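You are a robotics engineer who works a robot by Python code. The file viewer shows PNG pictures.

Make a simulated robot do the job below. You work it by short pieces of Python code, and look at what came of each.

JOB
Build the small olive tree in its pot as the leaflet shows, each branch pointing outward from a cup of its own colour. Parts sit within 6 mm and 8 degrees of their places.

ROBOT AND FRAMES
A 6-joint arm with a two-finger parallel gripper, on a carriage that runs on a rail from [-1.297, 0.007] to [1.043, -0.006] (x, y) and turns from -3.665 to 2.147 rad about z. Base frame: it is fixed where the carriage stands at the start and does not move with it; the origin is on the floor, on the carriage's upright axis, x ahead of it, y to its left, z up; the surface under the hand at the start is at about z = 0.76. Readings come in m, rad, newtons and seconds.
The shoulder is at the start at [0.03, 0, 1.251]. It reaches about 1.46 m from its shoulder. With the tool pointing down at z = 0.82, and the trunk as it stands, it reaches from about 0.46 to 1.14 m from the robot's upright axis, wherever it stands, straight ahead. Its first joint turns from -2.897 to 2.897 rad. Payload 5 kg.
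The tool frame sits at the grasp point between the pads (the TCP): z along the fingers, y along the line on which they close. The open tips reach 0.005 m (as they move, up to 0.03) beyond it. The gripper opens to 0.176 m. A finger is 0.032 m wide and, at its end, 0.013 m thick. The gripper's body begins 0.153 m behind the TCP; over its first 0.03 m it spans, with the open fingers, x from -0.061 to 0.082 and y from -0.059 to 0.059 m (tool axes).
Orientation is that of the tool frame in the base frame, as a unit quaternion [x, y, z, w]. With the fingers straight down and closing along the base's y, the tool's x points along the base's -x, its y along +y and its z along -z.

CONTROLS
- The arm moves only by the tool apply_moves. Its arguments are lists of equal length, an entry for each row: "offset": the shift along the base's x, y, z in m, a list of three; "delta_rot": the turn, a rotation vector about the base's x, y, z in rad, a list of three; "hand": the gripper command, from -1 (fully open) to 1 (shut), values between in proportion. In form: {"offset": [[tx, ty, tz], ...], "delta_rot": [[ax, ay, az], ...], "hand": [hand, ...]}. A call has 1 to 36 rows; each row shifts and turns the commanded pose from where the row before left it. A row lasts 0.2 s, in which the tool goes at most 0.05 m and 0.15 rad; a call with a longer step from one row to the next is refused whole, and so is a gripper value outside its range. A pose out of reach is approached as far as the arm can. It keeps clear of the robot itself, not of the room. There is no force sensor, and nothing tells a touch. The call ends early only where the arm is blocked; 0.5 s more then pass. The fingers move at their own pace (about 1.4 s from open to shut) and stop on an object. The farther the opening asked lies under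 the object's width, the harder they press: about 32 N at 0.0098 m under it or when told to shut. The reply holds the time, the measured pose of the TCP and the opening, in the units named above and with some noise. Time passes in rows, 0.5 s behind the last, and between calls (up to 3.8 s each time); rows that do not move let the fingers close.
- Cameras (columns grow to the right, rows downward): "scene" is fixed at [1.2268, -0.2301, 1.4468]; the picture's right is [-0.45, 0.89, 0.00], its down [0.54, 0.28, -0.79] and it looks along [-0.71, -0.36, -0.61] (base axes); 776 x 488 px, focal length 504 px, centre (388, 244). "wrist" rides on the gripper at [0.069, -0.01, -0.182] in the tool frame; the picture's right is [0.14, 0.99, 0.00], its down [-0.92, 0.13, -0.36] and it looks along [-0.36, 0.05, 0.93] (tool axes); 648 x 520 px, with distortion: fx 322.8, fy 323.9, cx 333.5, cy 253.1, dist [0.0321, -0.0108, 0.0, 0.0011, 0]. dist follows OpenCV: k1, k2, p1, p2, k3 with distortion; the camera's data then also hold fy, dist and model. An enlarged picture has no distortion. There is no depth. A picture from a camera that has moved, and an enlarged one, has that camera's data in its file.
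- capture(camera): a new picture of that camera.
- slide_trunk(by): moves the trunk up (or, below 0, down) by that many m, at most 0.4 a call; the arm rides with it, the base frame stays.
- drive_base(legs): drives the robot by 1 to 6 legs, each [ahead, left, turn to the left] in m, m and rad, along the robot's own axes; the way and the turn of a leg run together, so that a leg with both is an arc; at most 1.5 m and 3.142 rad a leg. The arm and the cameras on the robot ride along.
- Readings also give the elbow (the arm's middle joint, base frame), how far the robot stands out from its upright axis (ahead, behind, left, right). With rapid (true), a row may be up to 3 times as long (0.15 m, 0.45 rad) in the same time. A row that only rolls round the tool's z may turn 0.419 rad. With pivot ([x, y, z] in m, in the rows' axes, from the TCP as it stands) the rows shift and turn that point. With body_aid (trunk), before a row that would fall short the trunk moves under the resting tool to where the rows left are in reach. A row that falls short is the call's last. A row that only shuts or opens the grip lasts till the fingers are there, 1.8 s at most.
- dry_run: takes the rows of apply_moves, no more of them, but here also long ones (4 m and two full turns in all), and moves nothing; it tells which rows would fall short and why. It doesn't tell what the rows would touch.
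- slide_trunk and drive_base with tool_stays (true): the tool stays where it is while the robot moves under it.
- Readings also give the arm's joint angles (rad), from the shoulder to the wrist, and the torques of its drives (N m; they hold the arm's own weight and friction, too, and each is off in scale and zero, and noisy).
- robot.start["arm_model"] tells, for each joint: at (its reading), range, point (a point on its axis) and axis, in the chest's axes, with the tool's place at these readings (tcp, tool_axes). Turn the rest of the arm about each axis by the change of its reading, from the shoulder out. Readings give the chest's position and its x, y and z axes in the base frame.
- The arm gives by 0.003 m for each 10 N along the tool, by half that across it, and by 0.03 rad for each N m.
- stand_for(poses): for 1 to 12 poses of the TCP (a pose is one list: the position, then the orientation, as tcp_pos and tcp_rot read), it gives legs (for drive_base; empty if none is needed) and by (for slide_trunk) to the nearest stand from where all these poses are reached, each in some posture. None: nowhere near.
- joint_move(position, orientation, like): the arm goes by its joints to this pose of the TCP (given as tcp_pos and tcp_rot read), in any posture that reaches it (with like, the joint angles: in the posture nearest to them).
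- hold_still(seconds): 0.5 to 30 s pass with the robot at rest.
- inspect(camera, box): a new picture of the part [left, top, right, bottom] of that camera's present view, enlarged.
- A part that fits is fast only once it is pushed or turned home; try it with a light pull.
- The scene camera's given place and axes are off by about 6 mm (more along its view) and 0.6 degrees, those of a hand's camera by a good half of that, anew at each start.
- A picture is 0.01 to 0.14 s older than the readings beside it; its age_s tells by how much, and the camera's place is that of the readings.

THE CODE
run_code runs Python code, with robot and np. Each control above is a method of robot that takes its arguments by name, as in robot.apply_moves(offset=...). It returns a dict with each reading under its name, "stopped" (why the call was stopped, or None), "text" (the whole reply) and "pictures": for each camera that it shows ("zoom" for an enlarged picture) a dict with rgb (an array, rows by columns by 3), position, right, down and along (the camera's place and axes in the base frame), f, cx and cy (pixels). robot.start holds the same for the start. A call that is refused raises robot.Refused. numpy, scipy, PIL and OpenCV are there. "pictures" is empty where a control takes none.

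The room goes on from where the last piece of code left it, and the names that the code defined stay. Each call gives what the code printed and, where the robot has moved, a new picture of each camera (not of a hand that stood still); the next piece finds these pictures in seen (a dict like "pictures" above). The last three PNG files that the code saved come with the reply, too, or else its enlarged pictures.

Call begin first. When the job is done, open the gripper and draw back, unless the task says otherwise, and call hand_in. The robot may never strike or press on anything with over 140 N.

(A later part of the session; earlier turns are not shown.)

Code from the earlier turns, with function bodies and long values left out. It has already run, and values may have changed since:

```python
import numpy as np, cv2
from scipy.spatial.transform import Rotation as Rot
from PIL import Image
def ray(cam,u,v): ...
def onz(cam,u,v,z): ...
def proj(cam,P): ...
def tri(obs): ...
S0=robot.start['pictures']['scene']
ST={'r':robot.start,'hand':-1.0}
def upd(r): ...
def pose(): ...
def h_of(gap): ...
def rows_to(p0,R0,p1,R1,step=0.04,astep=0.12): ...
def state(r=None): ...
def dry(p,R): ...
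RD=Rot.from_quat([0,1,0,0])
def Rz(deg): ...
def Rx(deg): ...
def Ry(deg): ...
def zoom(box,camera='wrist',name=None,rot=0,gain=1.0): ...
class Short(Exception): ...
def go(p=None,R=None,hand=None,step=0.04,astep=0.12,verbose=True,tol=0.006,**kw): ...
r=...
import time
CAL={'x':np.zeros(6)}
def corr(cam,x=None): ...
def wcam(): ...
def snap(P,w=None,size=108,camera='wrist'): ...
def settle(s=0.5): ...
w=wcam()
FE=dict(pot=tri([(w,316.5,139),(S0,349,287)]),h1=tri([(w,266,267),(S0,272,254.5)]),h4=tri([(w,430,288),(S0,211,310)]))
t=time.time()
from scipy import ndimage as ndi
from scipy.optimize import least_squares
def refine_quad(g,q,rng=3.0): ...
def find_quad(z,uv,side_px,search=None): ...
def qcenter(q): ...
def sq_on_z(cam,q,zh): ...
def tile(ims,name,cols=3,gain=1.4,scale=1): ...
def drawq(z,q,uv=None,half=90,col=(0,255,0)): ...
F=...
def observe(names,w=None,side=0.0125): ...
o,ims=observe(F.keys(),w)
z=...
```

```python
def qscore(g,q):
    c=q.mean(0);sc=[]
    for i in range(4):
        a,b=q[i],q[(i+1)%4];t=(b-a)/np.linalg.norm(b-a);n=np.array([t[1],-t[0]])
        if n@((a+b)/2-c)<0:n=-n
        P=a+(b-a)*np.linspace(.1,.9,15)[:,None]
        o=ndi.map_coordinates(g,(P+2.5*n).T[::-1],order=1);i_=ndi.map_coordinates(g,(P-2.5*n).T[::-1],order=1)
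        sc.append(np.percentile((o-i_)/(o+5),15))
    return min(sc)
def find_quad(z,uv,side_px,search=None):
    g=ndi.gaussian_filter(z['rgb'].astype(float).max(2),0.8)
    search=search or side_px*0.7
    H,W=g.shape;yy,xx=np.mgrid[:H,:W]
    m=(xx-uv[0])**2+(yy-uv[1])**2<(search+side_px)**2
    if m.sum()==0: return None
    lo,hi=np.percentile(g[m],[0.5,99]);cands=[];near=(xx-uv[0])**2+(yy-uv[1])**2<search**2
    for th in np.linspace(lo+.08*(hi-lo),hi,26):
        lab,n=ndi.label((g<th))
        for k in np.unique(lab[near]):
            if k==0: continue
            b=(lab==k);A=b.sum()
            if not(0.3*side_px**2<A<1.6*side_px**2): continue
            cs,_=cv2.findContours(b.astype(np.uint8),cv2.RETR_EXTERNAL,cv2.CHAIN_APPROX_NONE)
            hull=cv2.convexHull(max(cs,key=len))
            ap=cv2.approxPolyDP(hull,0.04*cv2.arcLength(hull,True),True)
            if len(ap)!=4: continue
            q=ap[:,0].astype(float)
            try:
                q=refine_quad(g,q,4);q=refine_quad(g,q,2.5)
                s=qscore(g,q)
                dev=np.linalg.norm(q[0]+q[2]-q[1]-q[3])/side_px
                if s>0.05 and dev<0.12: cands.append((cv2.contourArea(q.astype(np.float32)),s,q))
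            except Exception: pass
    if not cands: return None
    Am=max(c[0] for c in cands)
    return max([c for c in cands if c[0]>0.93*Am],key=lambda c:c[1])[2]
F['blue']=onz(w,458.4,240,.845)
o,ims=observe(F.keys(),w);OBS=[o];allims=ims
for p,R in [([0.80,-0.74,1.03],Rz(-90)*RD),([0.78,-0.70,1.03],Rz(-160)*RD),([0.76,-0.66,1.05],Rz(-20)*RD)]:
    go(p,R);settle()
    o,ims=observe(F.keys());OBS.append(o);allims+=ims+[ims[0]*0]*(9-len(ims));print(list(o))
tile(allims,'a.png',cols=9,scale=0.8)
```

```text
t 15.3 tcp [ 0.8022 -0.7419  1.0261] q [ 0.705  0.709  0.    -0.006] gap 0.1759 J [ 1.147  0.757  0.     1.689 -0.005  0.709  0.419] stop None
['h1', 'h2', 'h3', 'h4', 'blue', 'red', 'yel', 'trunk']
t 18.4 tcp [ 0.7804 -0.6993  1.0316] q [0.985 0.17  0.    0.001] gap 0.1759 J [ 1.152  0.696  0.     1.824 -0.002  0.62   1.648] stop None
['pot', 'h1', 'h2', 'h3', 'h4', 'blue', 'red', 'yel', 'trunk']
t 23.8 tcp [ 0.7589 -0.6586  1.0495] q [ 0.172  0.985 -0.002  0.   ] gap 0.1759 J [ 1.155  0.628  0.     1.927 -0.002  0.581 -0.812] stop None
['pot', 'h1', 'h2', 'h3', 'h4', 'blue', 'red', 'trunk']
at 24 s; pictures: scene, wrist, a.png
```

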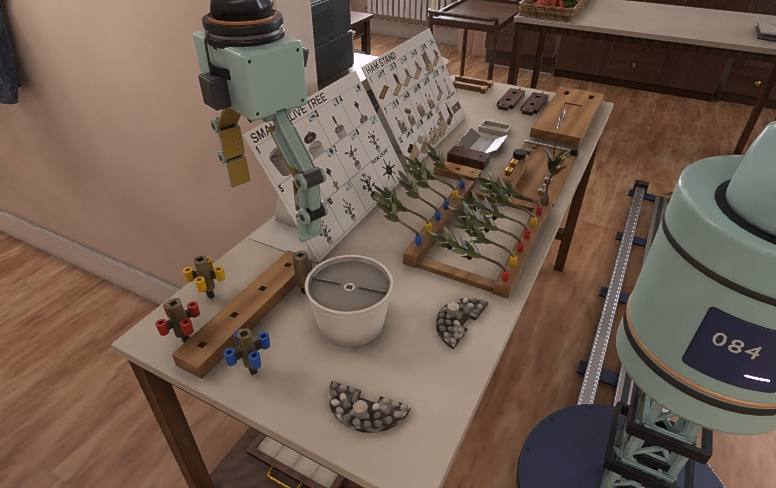

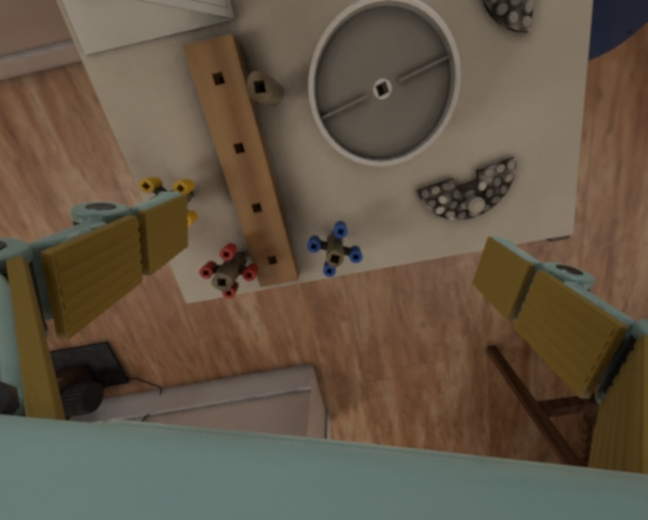

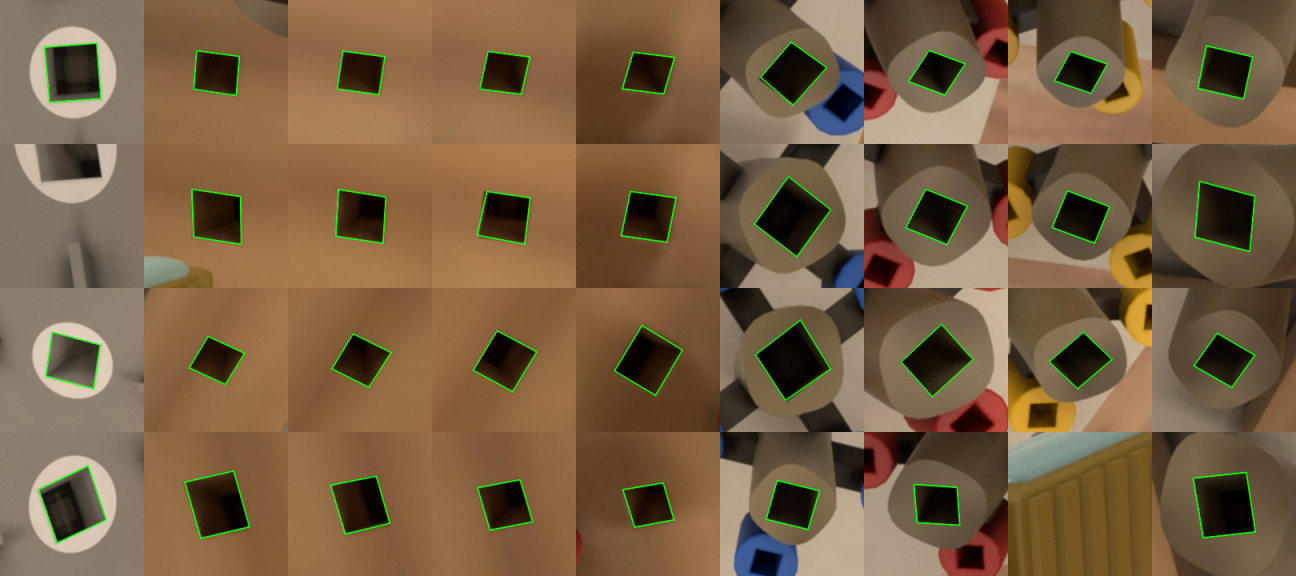

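```python
allims=[]
for p,R in [([0.76,-0.70,0.98],Rz(40)*RD),([0.74,-0.66,0.97],Rz(-90)*RD),([0.76,-0.72,0.98],Rx(20)*Rz(-90)*RD),([0.78,-0.70,0.99],Ry(25)*Rz(-100)*RD),([0.76,-0.68,1.10],Ry(-15)*Rz(-70)*RD)]:
    go(p,R);settle()
    o,ims=observe(F.keys());OBS.append(o);allims+=ims+[ims[0]*0]*(9-len(ims));print(list(o))
tile(allims,'a.png',cols=9,scale=0.8)
def BA(OBS,names,x0=None,fix=False):
    def res(v):
        x=v[:6];P=v[6:].reshape(-1,3);r=[]
        for o in OBS:
            for n,(z,q) in o.items():
                if n in names: r+=list(proj(corr(z,x),P[names.index(n)])[0]-qcenter(q))
        return np.array(r+list(x[:3]/0.01)+list(x[3:]/0.02))
    v0=np.r_[CAL['x'],np.concatenate([F[n] for n in names])]
    s=least_squares(res,v0,loss='soft_l1',x_scale=0.001)
    C=np.linalg.inv(s.jac.T@s.jac);r=s.fun[:-6]
    print('x',s.x[:6],'sd',np.sqrt(np.diag(C))[:6]*r.std(),'rms px',r.std(),np.abs(r).max())
    return s
names=list(F);s=BA(OBS,names)
print(s.x[6:].reshape(-1,3));k=0
for o in OBS: print(s.fun[k:k+2*len(o)].round(1));k+=2*len(o)
```

```text
t 26.6 tcp [ 0.7593 -0.6996  0.9784] q [-0.343  0.94   0.002  0.   ] gap 0.1759 J [ 1.176  0.754  0.     1.85   0.002  0.541 -1.881] stop None
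['pot', 'h1', 'h2', 'h3', 'h4', 'blue', 'red', 'yel', 'trunk']
t 31.3 tcp [ 0.7402 -0.6614  0.9716] q [0.708 0.706 0.002 0.001] gap 0.1759 J [1.182 0.724 0.    1.963 0.009 0.456 0.38 ] stop None
['pot', 'h1', 'h2', 'h3', 'h4', 'blue', 'red', 'yel', 'trunk']
t 32.9 tcp [ 0.7592 -0.7202  0.9805] q [ 0.698  0.695  0.123 -0.124] gap 0.1759 J [1.234 0.899 0.    1.525 0.131 1.052 0.253] stop None
['pot', 'h1', 'h2', 'h3', 'h4', 'blue', 'red', 'yel', 'trunk']
t 35.1 tcp [ 0.7815 -0.6995  0.9897] q [ 0.747  0.629 -0.164 -0.139] gap 0.1759 J [ 0.995  0.848  0.     1.665 -0.457  0.929  1.077] stop None
['pot', 'h1', 'h2', 'h3', 'blue', 'red', 'yel', 'trunk']
t 37.7 tcp [ 0.7608 -0.6812  1.1004] q [0.57  0.812 0.071 0.108] gap 0.1759 J [ 1.276  0.571  0.     1.929  0.44   0.606 -0.414] stop None
['pot', 'h1', 'h2', 'h3', 'h4', 'blue', 'red', 'yel', 'trunk']
x [-0.0008  0.0039  0.0042 -0.0055 -0.0023  0.0045] sd [0.0012 0.0011 0.0017 0.0029 0.0032 0.0033] rms px 2.7940286126025 7.243465742266892
[[ 0.6729 -0.5913  0.8522]
 [ 0.6177 -0.7713  0.7919]
 [ 0.6973 -0.7724  0.7917]
 [ 0.7769 -0.7736  0.7912]
 [ 0.8563 -0.7745  0.7916]
 [ 0.8467 -0.6783  0.8575]
 [ 0.848  -0.8274  0.8568]
 [ 0.7406 -0.8704  0.8569]
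 [ 0.645  -0.714   0.8585]]
[ 5.9  0.   4.6 -0.3  4.5 -0.5  4.1 -0.3  4.5  0.5  6.4  0.7  4.7 -0.2  3.9 -0.   5.2 -0.2]
[1.4 2.2 1.3 2.8 1.3 4.7 0.9 3.4 0.8 2.9 1.  3.6 0.6 3.9 0.9 2.2]
[-1.3 -1.8 -1.4 -0.  -1.3 -0.3 -1.8 -0.6 -3.3  0.6 -3.9 -1.7 -3.5 -2.2 -1.  -0.8 -3.3 -1.1]
[-7.2  4.6 -3.9  4.5 -3.6  3.4 -2.3  2.5 -2.1  2.  -4.   3.  -2.6  2.3 -6.5  5.4]
[ 2.7 -0.6  2.2 -2.6  1.8 -0.5  3.4 -0.3  5.  -0.4  1.9 -1.1  4.6 -0.4  0.2  0.1  0.6 -1.2]
[ 2.8 -1.4  3.3 -2.6  3.2 -2.7  2.6 -3.2  3.1 -2.   3.2 -3.2  2.8 -2.9  2.5 -2.8  2.8 -2.3]
[-0.1  2.1  0.  -0.4 -0.8  0.3 -1.4  1.2 -1.4  1.6 -1.4  1.3 -3.2  2.5 -4.2  1.9 -1.7 -0.4]
[-6.5  2.1 -2.   0.9 -2.3  1.2 -2.   1.1 -6.2  0.1 -2.8  2.2 -2.2  2.5 -5.1  1.7]
[-0.9 -3.8 -0.2 -3.7 -0.2 -3.6 -0.2 -3.5  0.  -3.4 -0.1 -4.7  0.1 -3.6 -0.6 -3.  -0.1 -4.2]
at 38 s; pictures: scene, wrist, a.png
```

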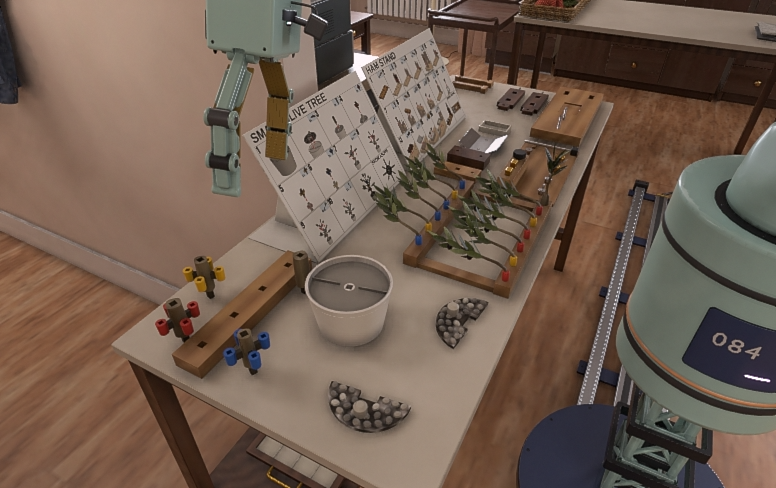

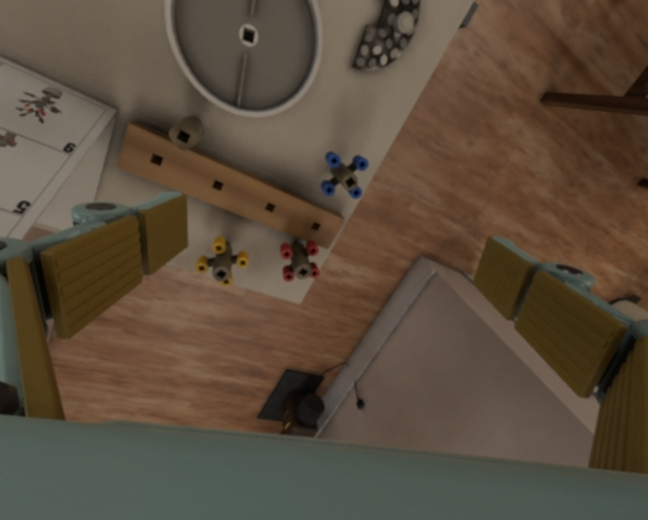

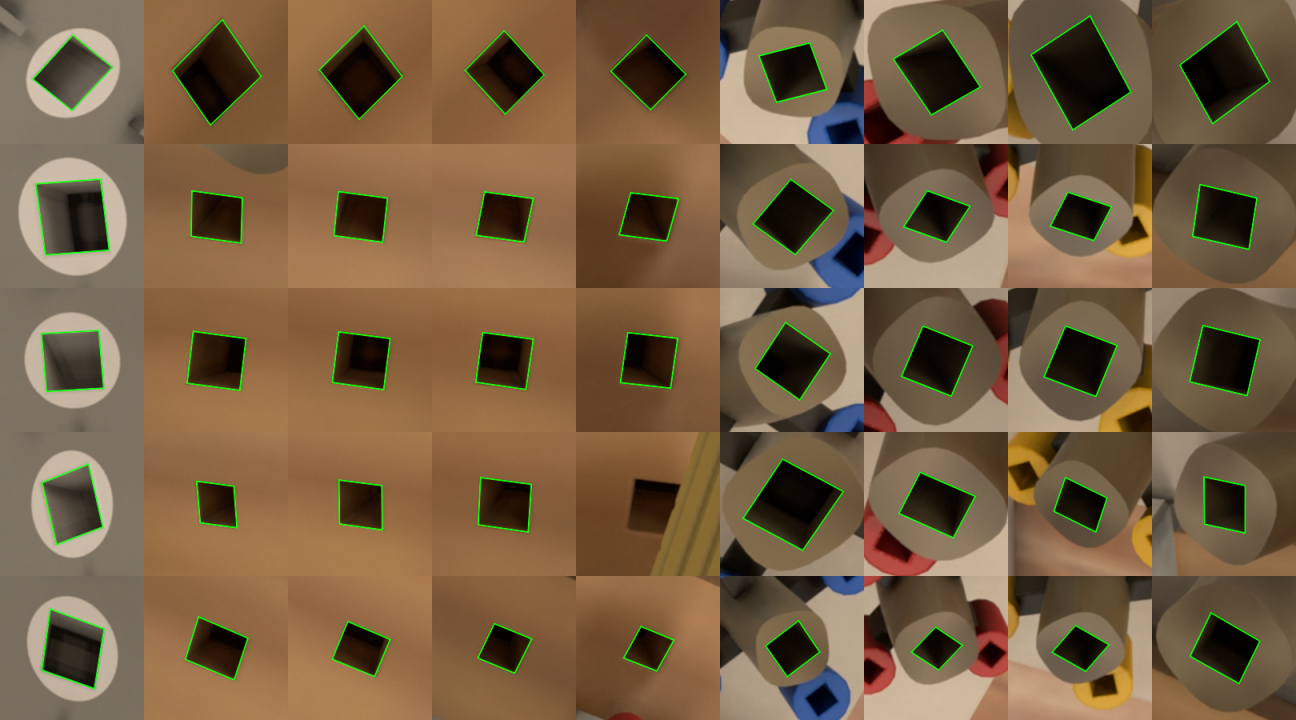

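```python
def corr2(cam,x,e):
    c=corr(cam,x);Re=Rot.from_rotvec(e[3:]).as_matrix()
    c['position']=c['position']+e[:3]
    for k in('right','down','along'):c[k]=Re@c[k]
    return c
def BA2(OBS,names):
    nv=len(OBS);nf=len(names)
    def res(v):
        x=v[:6];E=v[6:6+6*nv].reshape(-1,6);P=v[6+6*nv:].reshape(-1,3);r=[]
        for o,e in zip(OBS,E):
            for n,(z,q) in o.items():
                if n in names: r+=list((proj(corr2(z,x,e),P[names.index(n)])[0]-qcenter(q))/0.35)
        return np.r_[r,x[:3]/0.004,x[3:]/0.006,(E[:,:3]/0.0005).ravel(),(E[:,3:]/0.0012).ravel()]
    v0=np.r_[CAL['x'],np.zeros(6*nv),np.concatenate([F[n] for n in names])]
    s=least_squares(res,v0,x_scale=0.001)
    C=np.linalg.inv(s.jac.T@s.jac);r=s.fun[:-6-6*nv]*0.35
    print('x',s.x[:6],'sd',np.sqrt(np.diag(C))[:6],'rms px',r.std(),np.abs(r).max())
    return s.x[:6],s.x[6:6+6*nv].reshape(-1,6),s.x[6+6*nv:].reshape(-1,3)
x,E,P=BA2(OBS,names);print(E*1000);CAL['x']=x
YAW={}
for n,p in zip(names,P):
    F[n]=p
    a=np.array([sq_on_z(corr2(o[n][0],x,e),o[n][1],p[2])[1:] for o,e in zip(OBS,E) if n in o])
    YAW[n]=np.degrees(np.angle(np.exp(4j*np.radians(a[:,0])).mean())/4)
    print(n,p,'yaw',YAW[n].round(2),a[:,0].std().round(2),'side',a[:,1].mean().round(4))
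```

```text
x [-0.003   0.0033  0.0036 -0.007   0.0041  0.0006] sd [0.0003 0.0004 0.0011 0.0006 0.0009 0.0017] rms px 0.20110026239987225 1.3028156356892282
[[ 0.5789 -0.1558  0.0045  0.5492  0.1215 -0.6365]
 [ 0.5284  0.0097  0.4852 -1.3595 -0.5492 -1.1131]
 [ 0.0229  0.2885 -0.4031  0.4775  0.3125 -0.4779]
 [ 0.1563 -0.608   0.1297 -1.0049 -0.0209  0.8119]
 [-0.3258  0.1576 -0.3286  0.5679  0.2996  1.0618]
 [ 0.2664  0.1286 -0.3508  0.824  -0.2405  0.3522]
 [-0.2289 -0.5522 -0.2546  0.3944 -0.1204 -0.3573]
 [-0.6549 -0.1503  0.5003 -0.8329 -0.8719  0.6349]
 [-0.3432  0.8819  0.2173  0.4476  1.0958  0.2204]]
pot [ 0.6717 -0.5912  0.8511] yaw 11.77 0.13 side 0.0114
h1 [ 0.6177 -0.7723  0.7909] yaw -0.55 0.17 side 0.0126
h2 [ 0.6975 -0.773   0.791 ] yaw -0.65 0.18 side 0.0126
h3 [ 0.7773 -0.7737  0.7909] yaw -0.81 0.52 side 0.0127
h4 [ 0.8573 -0.7744  0.7906] yaw -0.39 0.15 side 0.0127
blue [ 0.8468 -0.6778  0.8568] yaw -26.87 0.45 side 0.0114
red [ 0.8488 -0.8272  0.8568] yaw -15.51 0.06 side 0.0114
yel [ 0.7414 -0.8705  0.8569] yaw -15.27 0.08 side 0.0114
trunk [ 0.6445 -0.7147  0.8571] yaw -6.36 0.06 side 0.0114
at 38 s; pictures: none, as the robot has not moved
```

```python
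SO={};ims=[]
for n in names:
    z=snap(F[n],camera='scene',size=129);uv=proj(z,F[n])[0]
    sp=0.012*z['f']/((F[n]-z['position'])@z['along'])
    q=find_quad(z,uv,sp*0.85,search=sp*1.2);ims.append(drawq(z,q,uv))
    if q is not None: SO[n]=(z,q)
tile(ims,'a.png',cols=9,scale=.8)
def res(x): return np.r_[np.concatenate([proj(corr(z,x),F[n])[0]-qcenter(q) for n,(z,q) in SO.items()]),x[:3]/0.006,x[3:]/0.01]
s=least_squares(res,np.zeros(6),x_scale=0.001);print(list(SO),s.x,s.fun.round(1));CAL['s']=s.x
def sc(z): return corr(z,CAL['s'])
zs=[snap(F[n]-[0,0,.045],camera='scene',size=129) for n in ['blue','red','yel','trunk']]
tile([z['rgb'] for z in zs],'b.png',cols=2,gain=1.5)
zg=[snap(p,camera='scene',size=129) for p in ([.83,-.465,.77],[.585,-.41,.77],F['pot'])]
tile([z['rgb'] for z in zg],'c.png',cols=2,gain=1.5)
```

```text
['pot', 'h1', 'h2', 'h3', 'h4', 'blue', 'red', 'yel', 'trunk'] [ 0.0009 -0.0033  0.0013  0.0005 -0.0046 -0.0091] [-0.  -0.   0.1 -0.2  0.3  0.1 -0.3 -0.3 -0.   0.3  0.3 -0.2 -0.1 -0.2 -0.1  0.3 -0.1  0.2  0.2 -0.5  0.2  0.  -0.5 -0.9]
at 38 s; pictures: a.png, b.png, c.png
```

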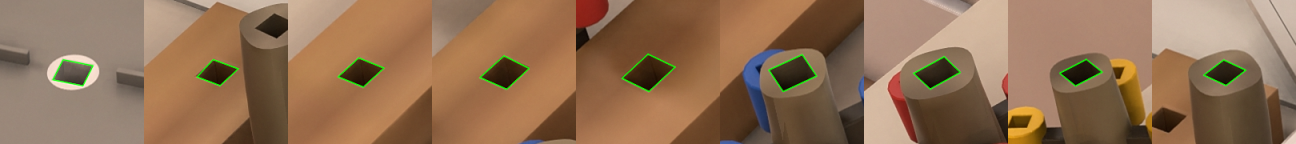

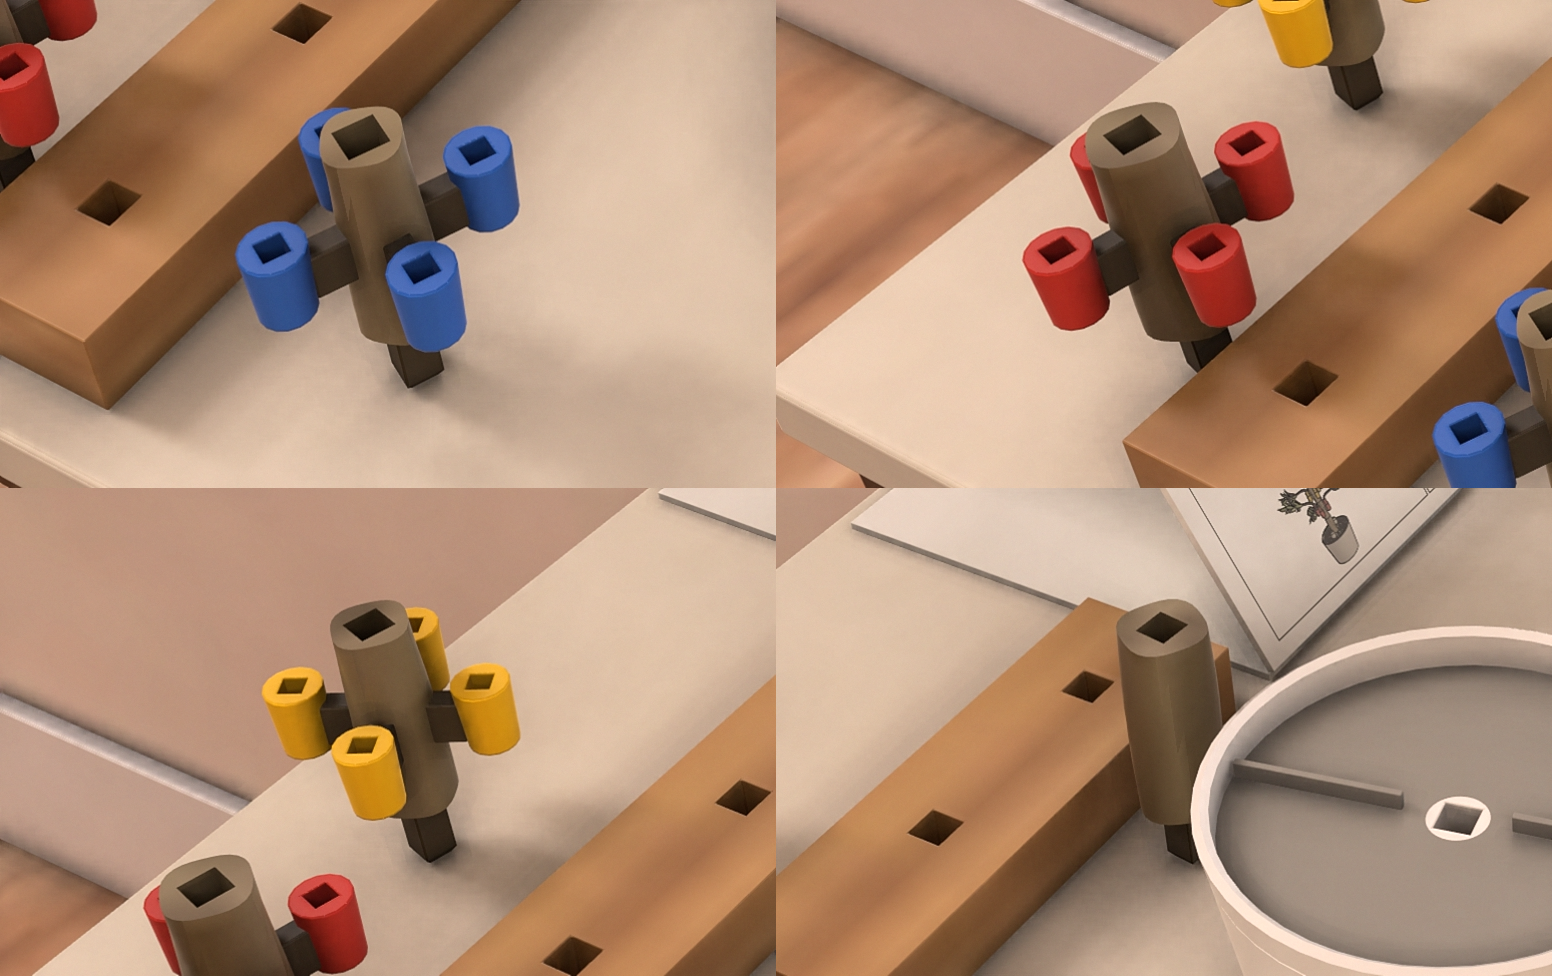

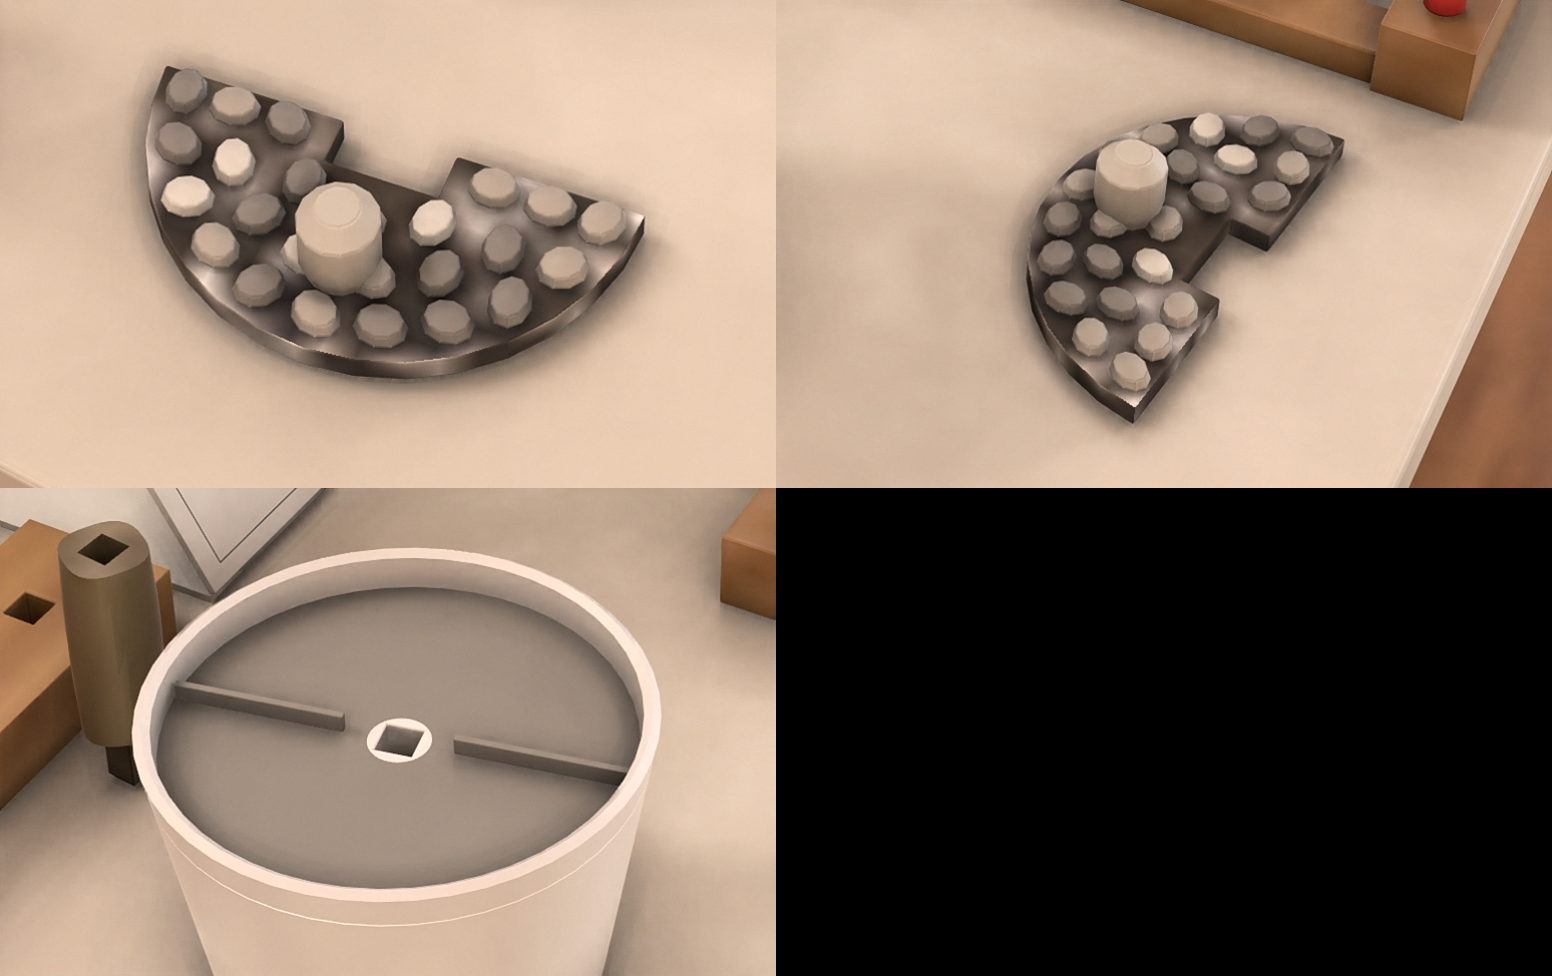

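```python
TZ=0.761
c=sc(zs[0]);a,b=onz(c,408.5,387,TZ),onz(c,443.5,368,TZ);print('blue peg',a,b,np.linalg.norm(a-b))
c=sc(zs[2]);a,b=onz(c,430.5,862-488,TZ),onz(c,456,847-488,TZ);print('yel peg',a,b,np.linalg.norm(a-b))
go([0.78,-0.55,1.03],Rz(-90)*RD)
go([0.82,-0.50,0.95],Rz(-90)*RD);settle()
g1a=snap([.83,-.465,.77],size=170)
go([0.60,-0.49,0.97],Rz(-90)*RD);settle()
g2a=snap([.585,-.41,.77],size=170)
tile([g1a['rgb'],g2a['rgb']],'a.png',cols=2,gain=1.5)
```

```text
blue peg [ 0.8524 -0.6769  0.761 ] [ 0.8427 -0.6725  0.761 ] 0.010640161654238001
yel peg [ 0.7456 -0.8679  0.761 ] [ 0.7364 -0.8655  0.761 ] 0.00953990323488243
t 39.5 tcp [ 0.7804 -0.5487  1.0301] q [ 0.708  0.706 -0.003  0.001] gap 0.1759 J [ 1.049  0.572  0.     2.138 -0.016  0.428  0.538] stop None
t 40.6 tcp [ 0.8195 -0.4981  0.9486] q [ 0.707  0.708  0.001 -0.002] gap 0.1759 J [0.956 0.682 0.    2.203 0.01  0.26  0.602] stop None
t 42.7 tcp [ 0.599  -0.4941  0.9709] q [0.707 0.707 0.005 0.003] gap 0.1759 J [1.319 0.592 0.    2.416 0.079 0.133 0.169] stop None
at 43 s; pictures: scene, wrist, a.png
```

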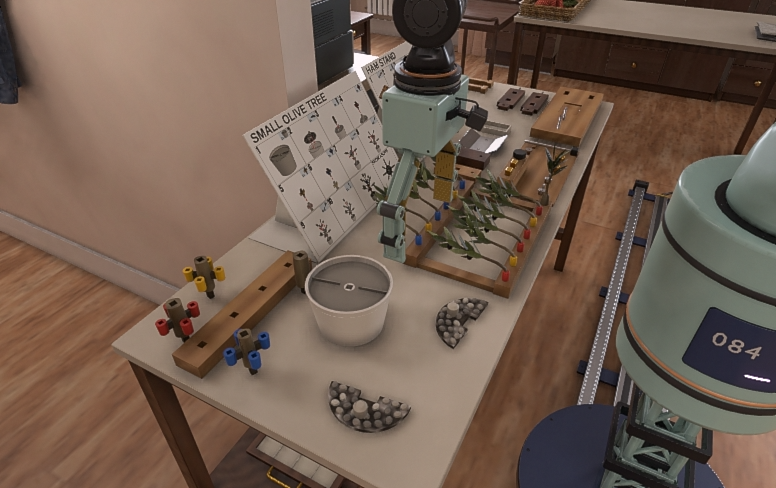

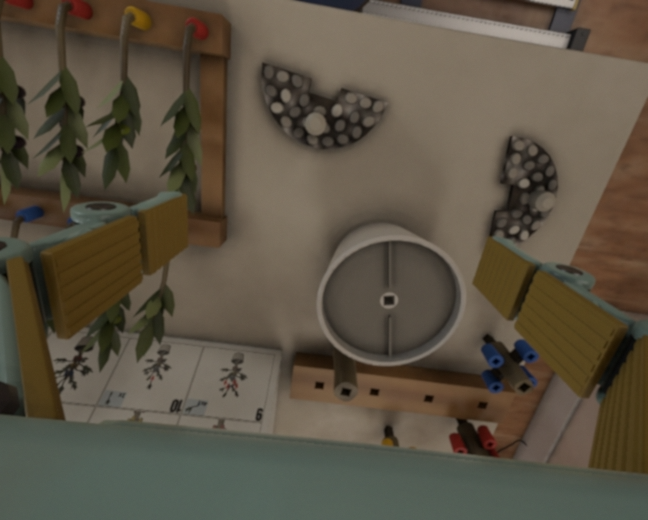

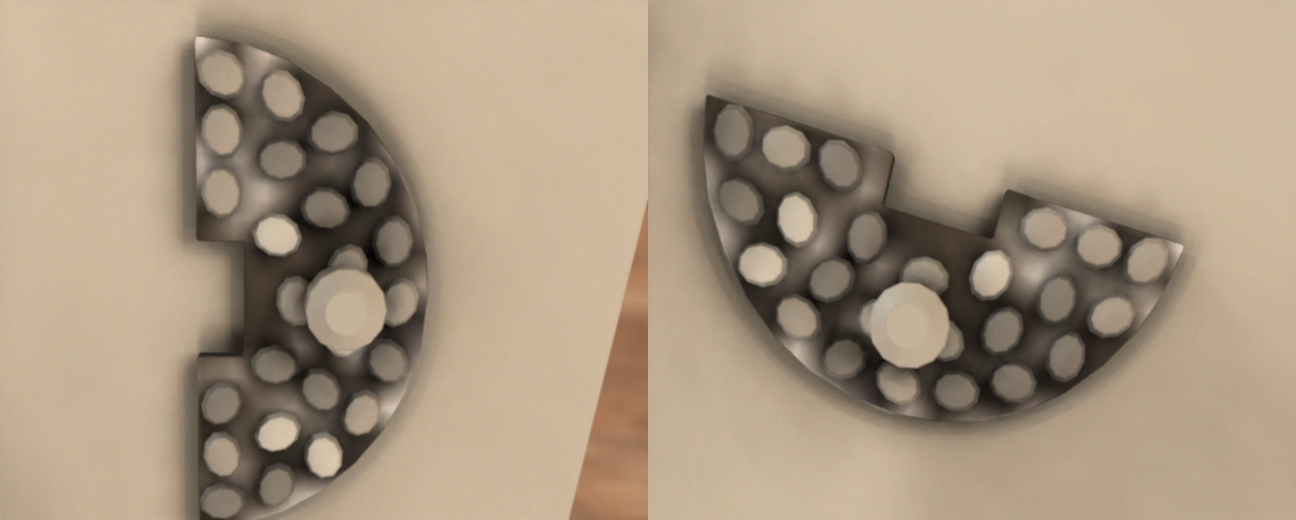

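```python
a=corr(g1a);s1=sc(zg[0]);b=corr(g2a);s2=sc(zg[1])
G1=dict(knob=tri([(a,346,313),(s1,338,208)]),c1=tri([(a,195,36),(s1,644,215)]),n1=tri([(a,197,239),(s1,458,157)]),n2=tri([(a,198,356),(s1,343,121)]))
G2=dict(knob=tri([(b,907-648,325),(s2,1133-776,153)]),c1=tri([(b,1184-648,245),(s2,1134-776,408)]),c2=tri([(b,707-648,95),(s2,1344-776,139)]),n1=tri([(b,1008-648,191),(s2,1219-776,299)]),n2=tri([(b,893-648,154),(s2,1268-776,236)]))
for G in(G1,G2):
    for k,v in G.items():print(k,v)
print(onz(s1,167,66,.769))
print('knob dia',np.linalg.norm(onz(a,306,310,.79)-onz(a,386,310,.79)), onz(a,346,310,.79),onz(b,909.5-648,325,.79))
zp=snap(F['pot'],size=170);cp=corr(zp);Image.fromarray(zp['rgb']).save('a.png')
s3=sc(zg[2])
for zz in(.851,.857,.863,.866): print(zz,[np.linalg.norm((onz(s3,u,v-488,zz)-F['pot'])[:2]).round(4) for u,v in[(400,558),(385,888),(149,735),(646,715),(400,548),(385,901),(132,735),(661,715)]])
print([np.linalg.norm((onz(s3,u,v-488,.851)-F['pot'])[:2]).round(4) for u,v in[(410,588),(160,745),(638,715),(250,630),(570,632)]])
print([onz(s3,u,v-488,.857) for u,v in[(177,683),(344,715),(455,736),(627,774)]])
```

```text
knob (array([ 0.8363, -0.4763,  0.7927]), [0.0001374441446270771, 0.00013744414462707312])
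c1 (array([ 0.787 , -0.4137,  0.7686]), [5.0771761391503535e-05, 5.077176139155284e-05])
n1 (array([ 0.7936, -0.465 ,  0.7685]), [8.299517813156968e-05, 8.29951781317207e-05])
n2 (array([ 0.7979, -0.4975,  0.7685]), [5.563017230560881e-05, 5.563017230546905e-05])
knob (array([ 0.5704, -0.4304,  0.794 ]), [0.00033617587360347463, 0.0003361758736034077])
c1 (array([ 0.6439, -0.3988,  0.7686]), [0.00029298988505136424, 0.00029298988505134196])
c2 (array([ 0.5089, -0.3804,  0.7698]), [5.714959107788042e-05, 5.7149591077918576e-05])
n1 (array([ 0.5927, -0.3919,  0.7694]), [5.063620573780688e-05, 5.063620573764874e-05])
n2 (array([ 0.5602, -0.3875,  0.769 ]), [0.00023078309193647878, 0.00023078309193642508])
[ 0.805  -0.5487  0.769 ]
knob dia 0.021599938945340447 [ 0.8365 -0.476   0.79  ] [ 0.5708 -0.43    0.79  ]
0.851 [np.float64(0.085), np.float64(0.0602), np.float64(0.0731), np.float64(0.0731), np.float64(0.09), np.float64(0.0652), np.float64(0.0781), np.float64(0.0775)]
0.857 [np.float64(0.0775), np.float64(0.0662), np.float64(0.0719), np.float64(0.0723), np.float64(0.0825), np.float64(0.0712), np.float64(0.0768), np.float64(0.0767)]
0.863 [np.float64(0.0701), np.float64(0.0722), np.float64(0.0712), np.float64(0.0721), np.float64(0.075), np.float64(0.0771), np.float64(0.076), np.float64(0.0764)]
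0.866 [np.float64(0.0663), np.float64(0.0752), np.float64(0.0711), np.float64(0.0722), np.float64(0.0712), np.float64(0.0801), np.float64(0.0759), np.float64(0.0765)]
[np.float64(0.0701), np.float64(0.0694), np.float64(0.0708), np.float64(0.0693), np.float64(0.0696)]
[array([ 0.6862, -0.6585,  0.857 ]), array([ 0.6752, -0.6074,  0.857 ]), array([ 0.668 , -0.5742,  0.857 ]), array([ 0.6591, -0.5227,  0.857 ])]
at 43 s; pictures: a.png
```

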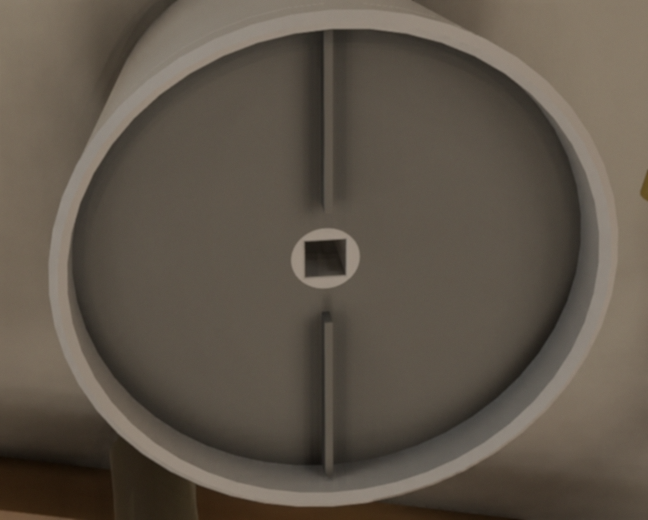

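```python
print(onz(a,427,297,.769),onz(a,197,297,.769))
def grip(h,n=1):
    ST['hand']=h
    r=upd(robot.apply_moves(offset=[[0,0,0]]*n,delta_rot=[[0,0,0]]*n,hand=[h]*n));return r
go([0.80,-0.50,0.98],Rz(-150)*RD)
FZ={}
for g in(0.045,0.022,0.012):
    grip(h_of(g));settle();state()
    p,R=pose()
    FZ[g]=(p,R,snap(p,camera='scene',size=129),snap(p+R.apply([0,0,.01]),size=170))
tile([FZ[g][2]['rgb'] for g in FZ],'a.png',cols=2)
tile([FZ[g][3]['rgb'] for g in FZ],'b.png',cols=2)
```

```text
[ 0.8606 -0.4717  0.769 ] [ 0.7956 -0.4808  0.769 ]
t 45.5 tcp [ 0.7998 -0.4993  0.9796] q [ 0.966  0.259 -0.005 -0.002] gap 0.1759 J [ 0.979  0.628  0.     2.22  -0.03   0.3    1.667] stop None
t 47.3 tcp [ 0.8003 -0.4993  0.98  ] q [ 0.966  0.258 -0.001  0.002] gap 0.0447 J [ 0.981  0.627  0.     2.225 -0.012  0.286  1.646] stop None
t 48.6 tcp [ 0.8003 -0.4993  0.98  ] q [ 0.966  0.258 -0.001  0.002] gap 0.0215 J [ 0.981  0.627  0.     2.225 -0.012  0.286  1.646] stop None
t 49.8 tcp [ 0.8003 -0.4993  0.98  ] q [ 0.966  0.258 -0.001  0.002] gap 0.0116 J [ 0.981  0.627  0.     2.225 -0.012  0.286  1.646] stop None
at 50 s; pictures: scene, wrist, a.png, b.png
```

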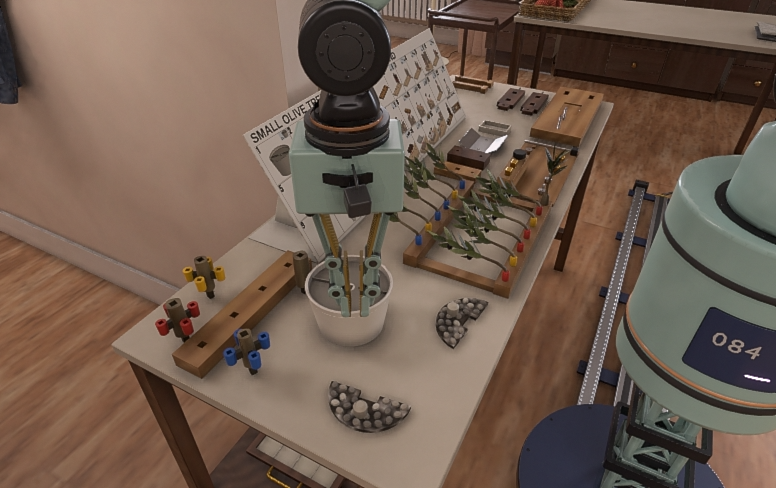

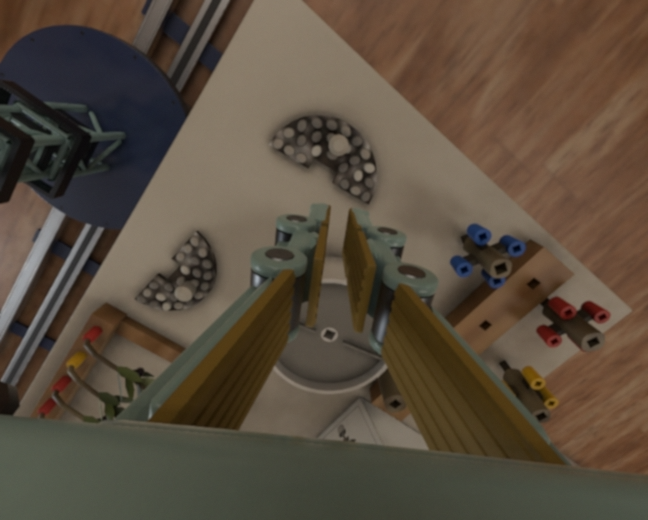

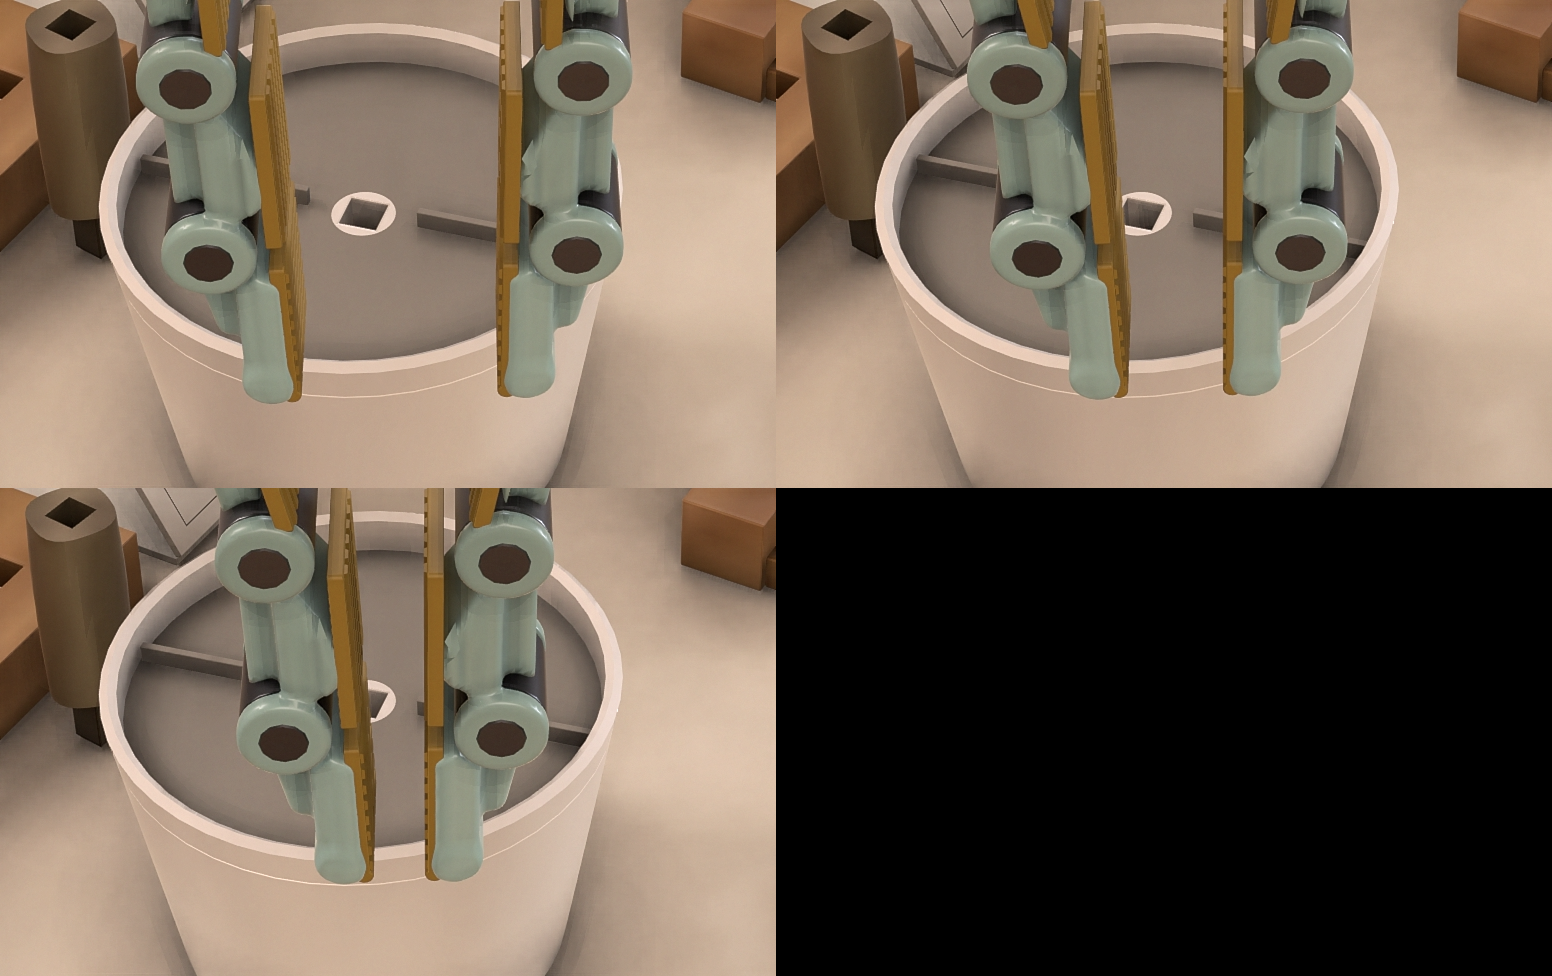

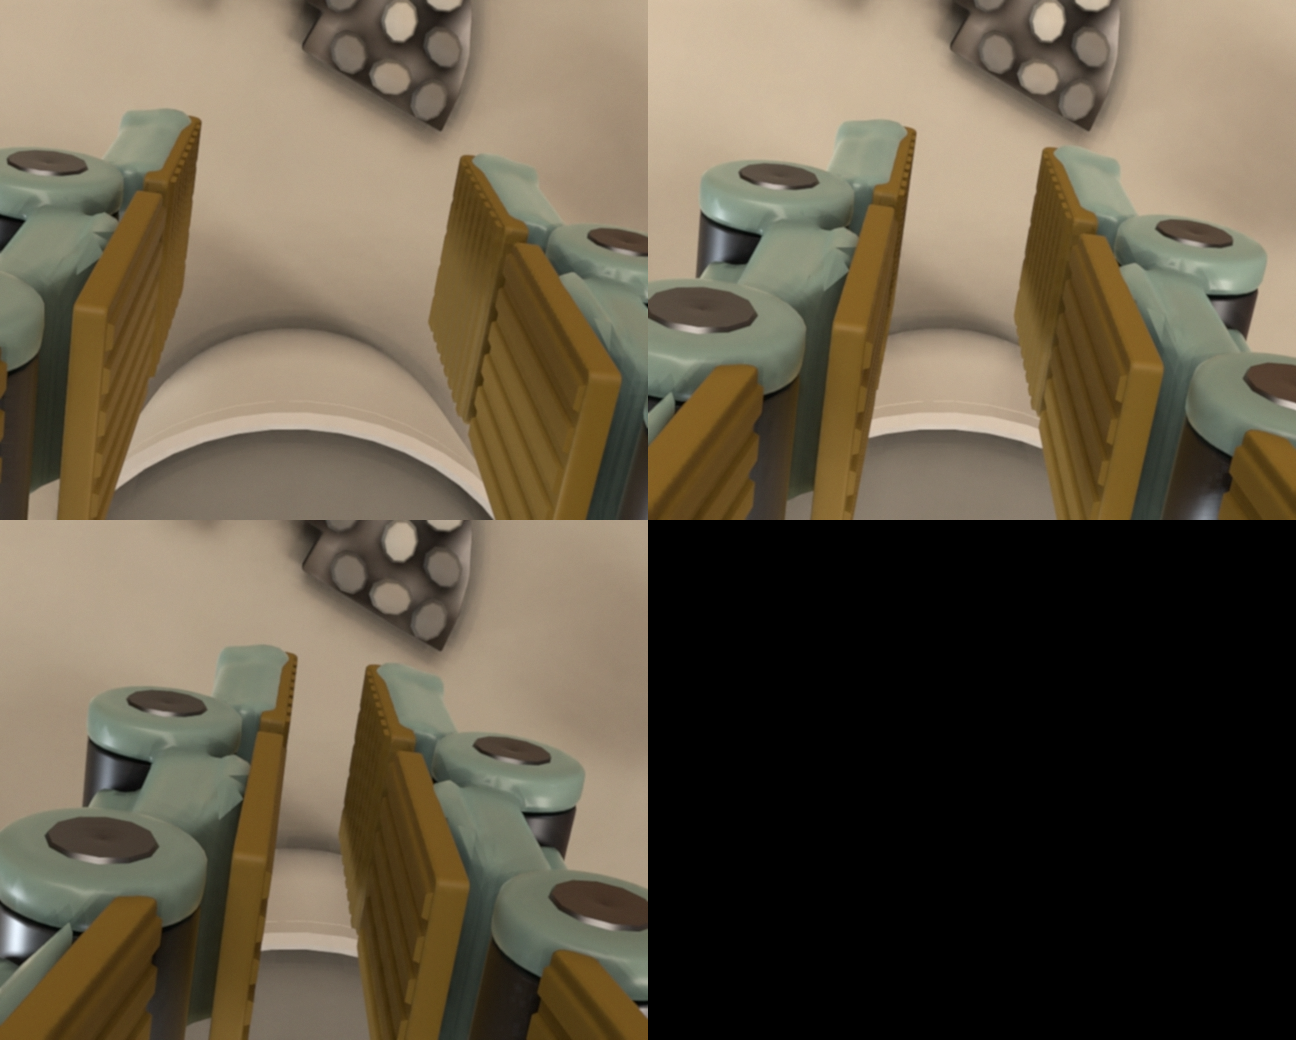

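```python
def intool(P,p,R): return R.inv().apply(np.array(P)-p)
pts={0.045:[((301,400),(202,118)),((498,395),(460,156))],
     0.022:[((1128-776,397),(916-648,129)),((1224-776,393),(1043-648,149))],
     0.012:[((374,881-488),(297,654-520)),((426,879-488),(367,665-520)),((283,742-488),(167,702-520)),((502,737-488),(511,750-520)),((264,567-488),(102,839-520)),((504,562-488),(600,903-520)),((348,727-488),(271,733-520)),((435,725-488),(410,754-520))]}
for g,L in pts.items():
    p,R,zs_,zw=FZ[g]
    for (us,uw) in L:
        P,e=tri([(sc(zs_),*us),(corr(zw),*uw)]);print(g,intool(P,p,R),round(e[0],4))
```

```text
0.045 [ 0.024  -0.0005  0.0143] 0.0221
0.045 [ 0.0264 -0.0024  0.0085] 0.0214
0.022 [ 0.0174 -0.0006  0.0256] 0.011
0.022 [ 0.0188 -0.0008  0.0218] 0.0109
0.012 [ 0.0163 -0.0005  0.0266] 0.006
0.012 [ 0.0171 -0.0005  0.0245] 0.006
0.012 [ 0.029  -0.0003 -0.0369] 0.0232
0.012 [ 0.0331 -0.004  -0.0448] 0.0218
0.012 [ 0.0384  0.0002 -0.0965] 0.0236
0.012 [ 0.0447 -0.008  -0.1059] 0.0204
0.012 [ 0.0174 -0.0003 -0.023 ] 0.0096
0.012 [ 0.0196 -0.0008 -0.0273] 0.0092
at 50 s; pictures: none, as the robot has not moved
```

```python
for g,L in pts.items():
    p,R,zs_,zw=FZ[g]
    for i in range(len(L)):
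        P,e=tri([(sc(zs_),*L[i][0]),(corr(zw),*L[i^1][1])]);print(g,intool(P,p,R),round(e[0],4))
print(intool(corr(zw)['position'],p,R))
```

```text
0.045 [0.0157 0.0222 0.029 ] 0.0
0.045 [ 0.0163 -0.0229  0.0283] 0.0
0.022 [0.0154 0.0107 0.0287] 0.0001
0.022 [ 0.0162 -0.0115  0.0274] 0.0
0.012 [0.0158 0.0056 0.0271] 0.0001
0.012 [ 0.0162 -0.0065  0.0266] 0.0
0.012 [ 0.0175  0.0235 -0.0183] 0.0002
0.012 [ 0.0179 -0.0243 -0.0188] 0.0001
0.012 [ 0.0174  0.0246 -0.0681] 0.0003
0.012 [ 0.018  -0.0254 -0.0688] 0.0002
0.012 [ 0.0158  0.0093 -0.0208] 0.0001
0.012 [ 0.0163 -0.0098 -0.0213] 0.0001
[ 0.065  -0.0126 -0.1801]
at 50 s; pictures: none, as the robot has not moved
```

```python
def Rt(az): return Rz(az-180)*RD
def fine(p,R,n=4,tp=0.0003,ta=0.004,step=0.03,**kw):
    p=np.array(p,float)
    for i in range(n):
        go(p,R,verbose=False,step=step,**kw);settle()
        p1,R1=pose()
        if np.linalg.norm(p1-p)<tp and (R1*R.inv()).magnitude()<ta: break
    print('fine',i+1,'err mm',(p1-p)*1000,'deg',np.degrees((R1*R.inv()).as_rotvec()),'gap',ST['r']['finger_gap'],'J',np.array(ST['r']['joint angles']))
def tq(n=6):
    return np.mean([settle()['joint torques'] for i in range(n)],0)
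K1=np.array([0.8364,-0.4762])
go([*K1,0.90],Rt(97.6),hand=h_of(0.05));settle()
fine([*K1,0.84],Rt(97.6))
fine([*K1,0.806],Rt(97.6),step=0.015)
p,R=pose()
tile([snap(p-[0,0,.02],camera='scene',size=129)['rgb'],snap(p-[0,0,.02],size=170)['rgb']],'a.png',cols=2)
```

```text
t 52.3 tcp [ 0.8354 -0.4761  0.9012] q [ 0.659  0.752  0.    -0.004] gap 0.0496 J [ 0.911  0.759  0.     2.222 -0.012  0.168  0.536] stop None
fine 4 err mm [-0.2 -0.7  0.7] deg [-0.3989 -0.1077 -0.0581] gap 0.0496 J [ 0.909  0.86   0.     2.218 -0.075  0.058  0.6  ]
fine 4 err mm [0.4 1.  0. ] deg [-0.0862  0.0755 -0.2198] gap 0.0496 J [ 0.908  0.92   0.     2.203 -0.15   0.019  0.682]
at 62 s; pictures: scene, wrist, a.png
```

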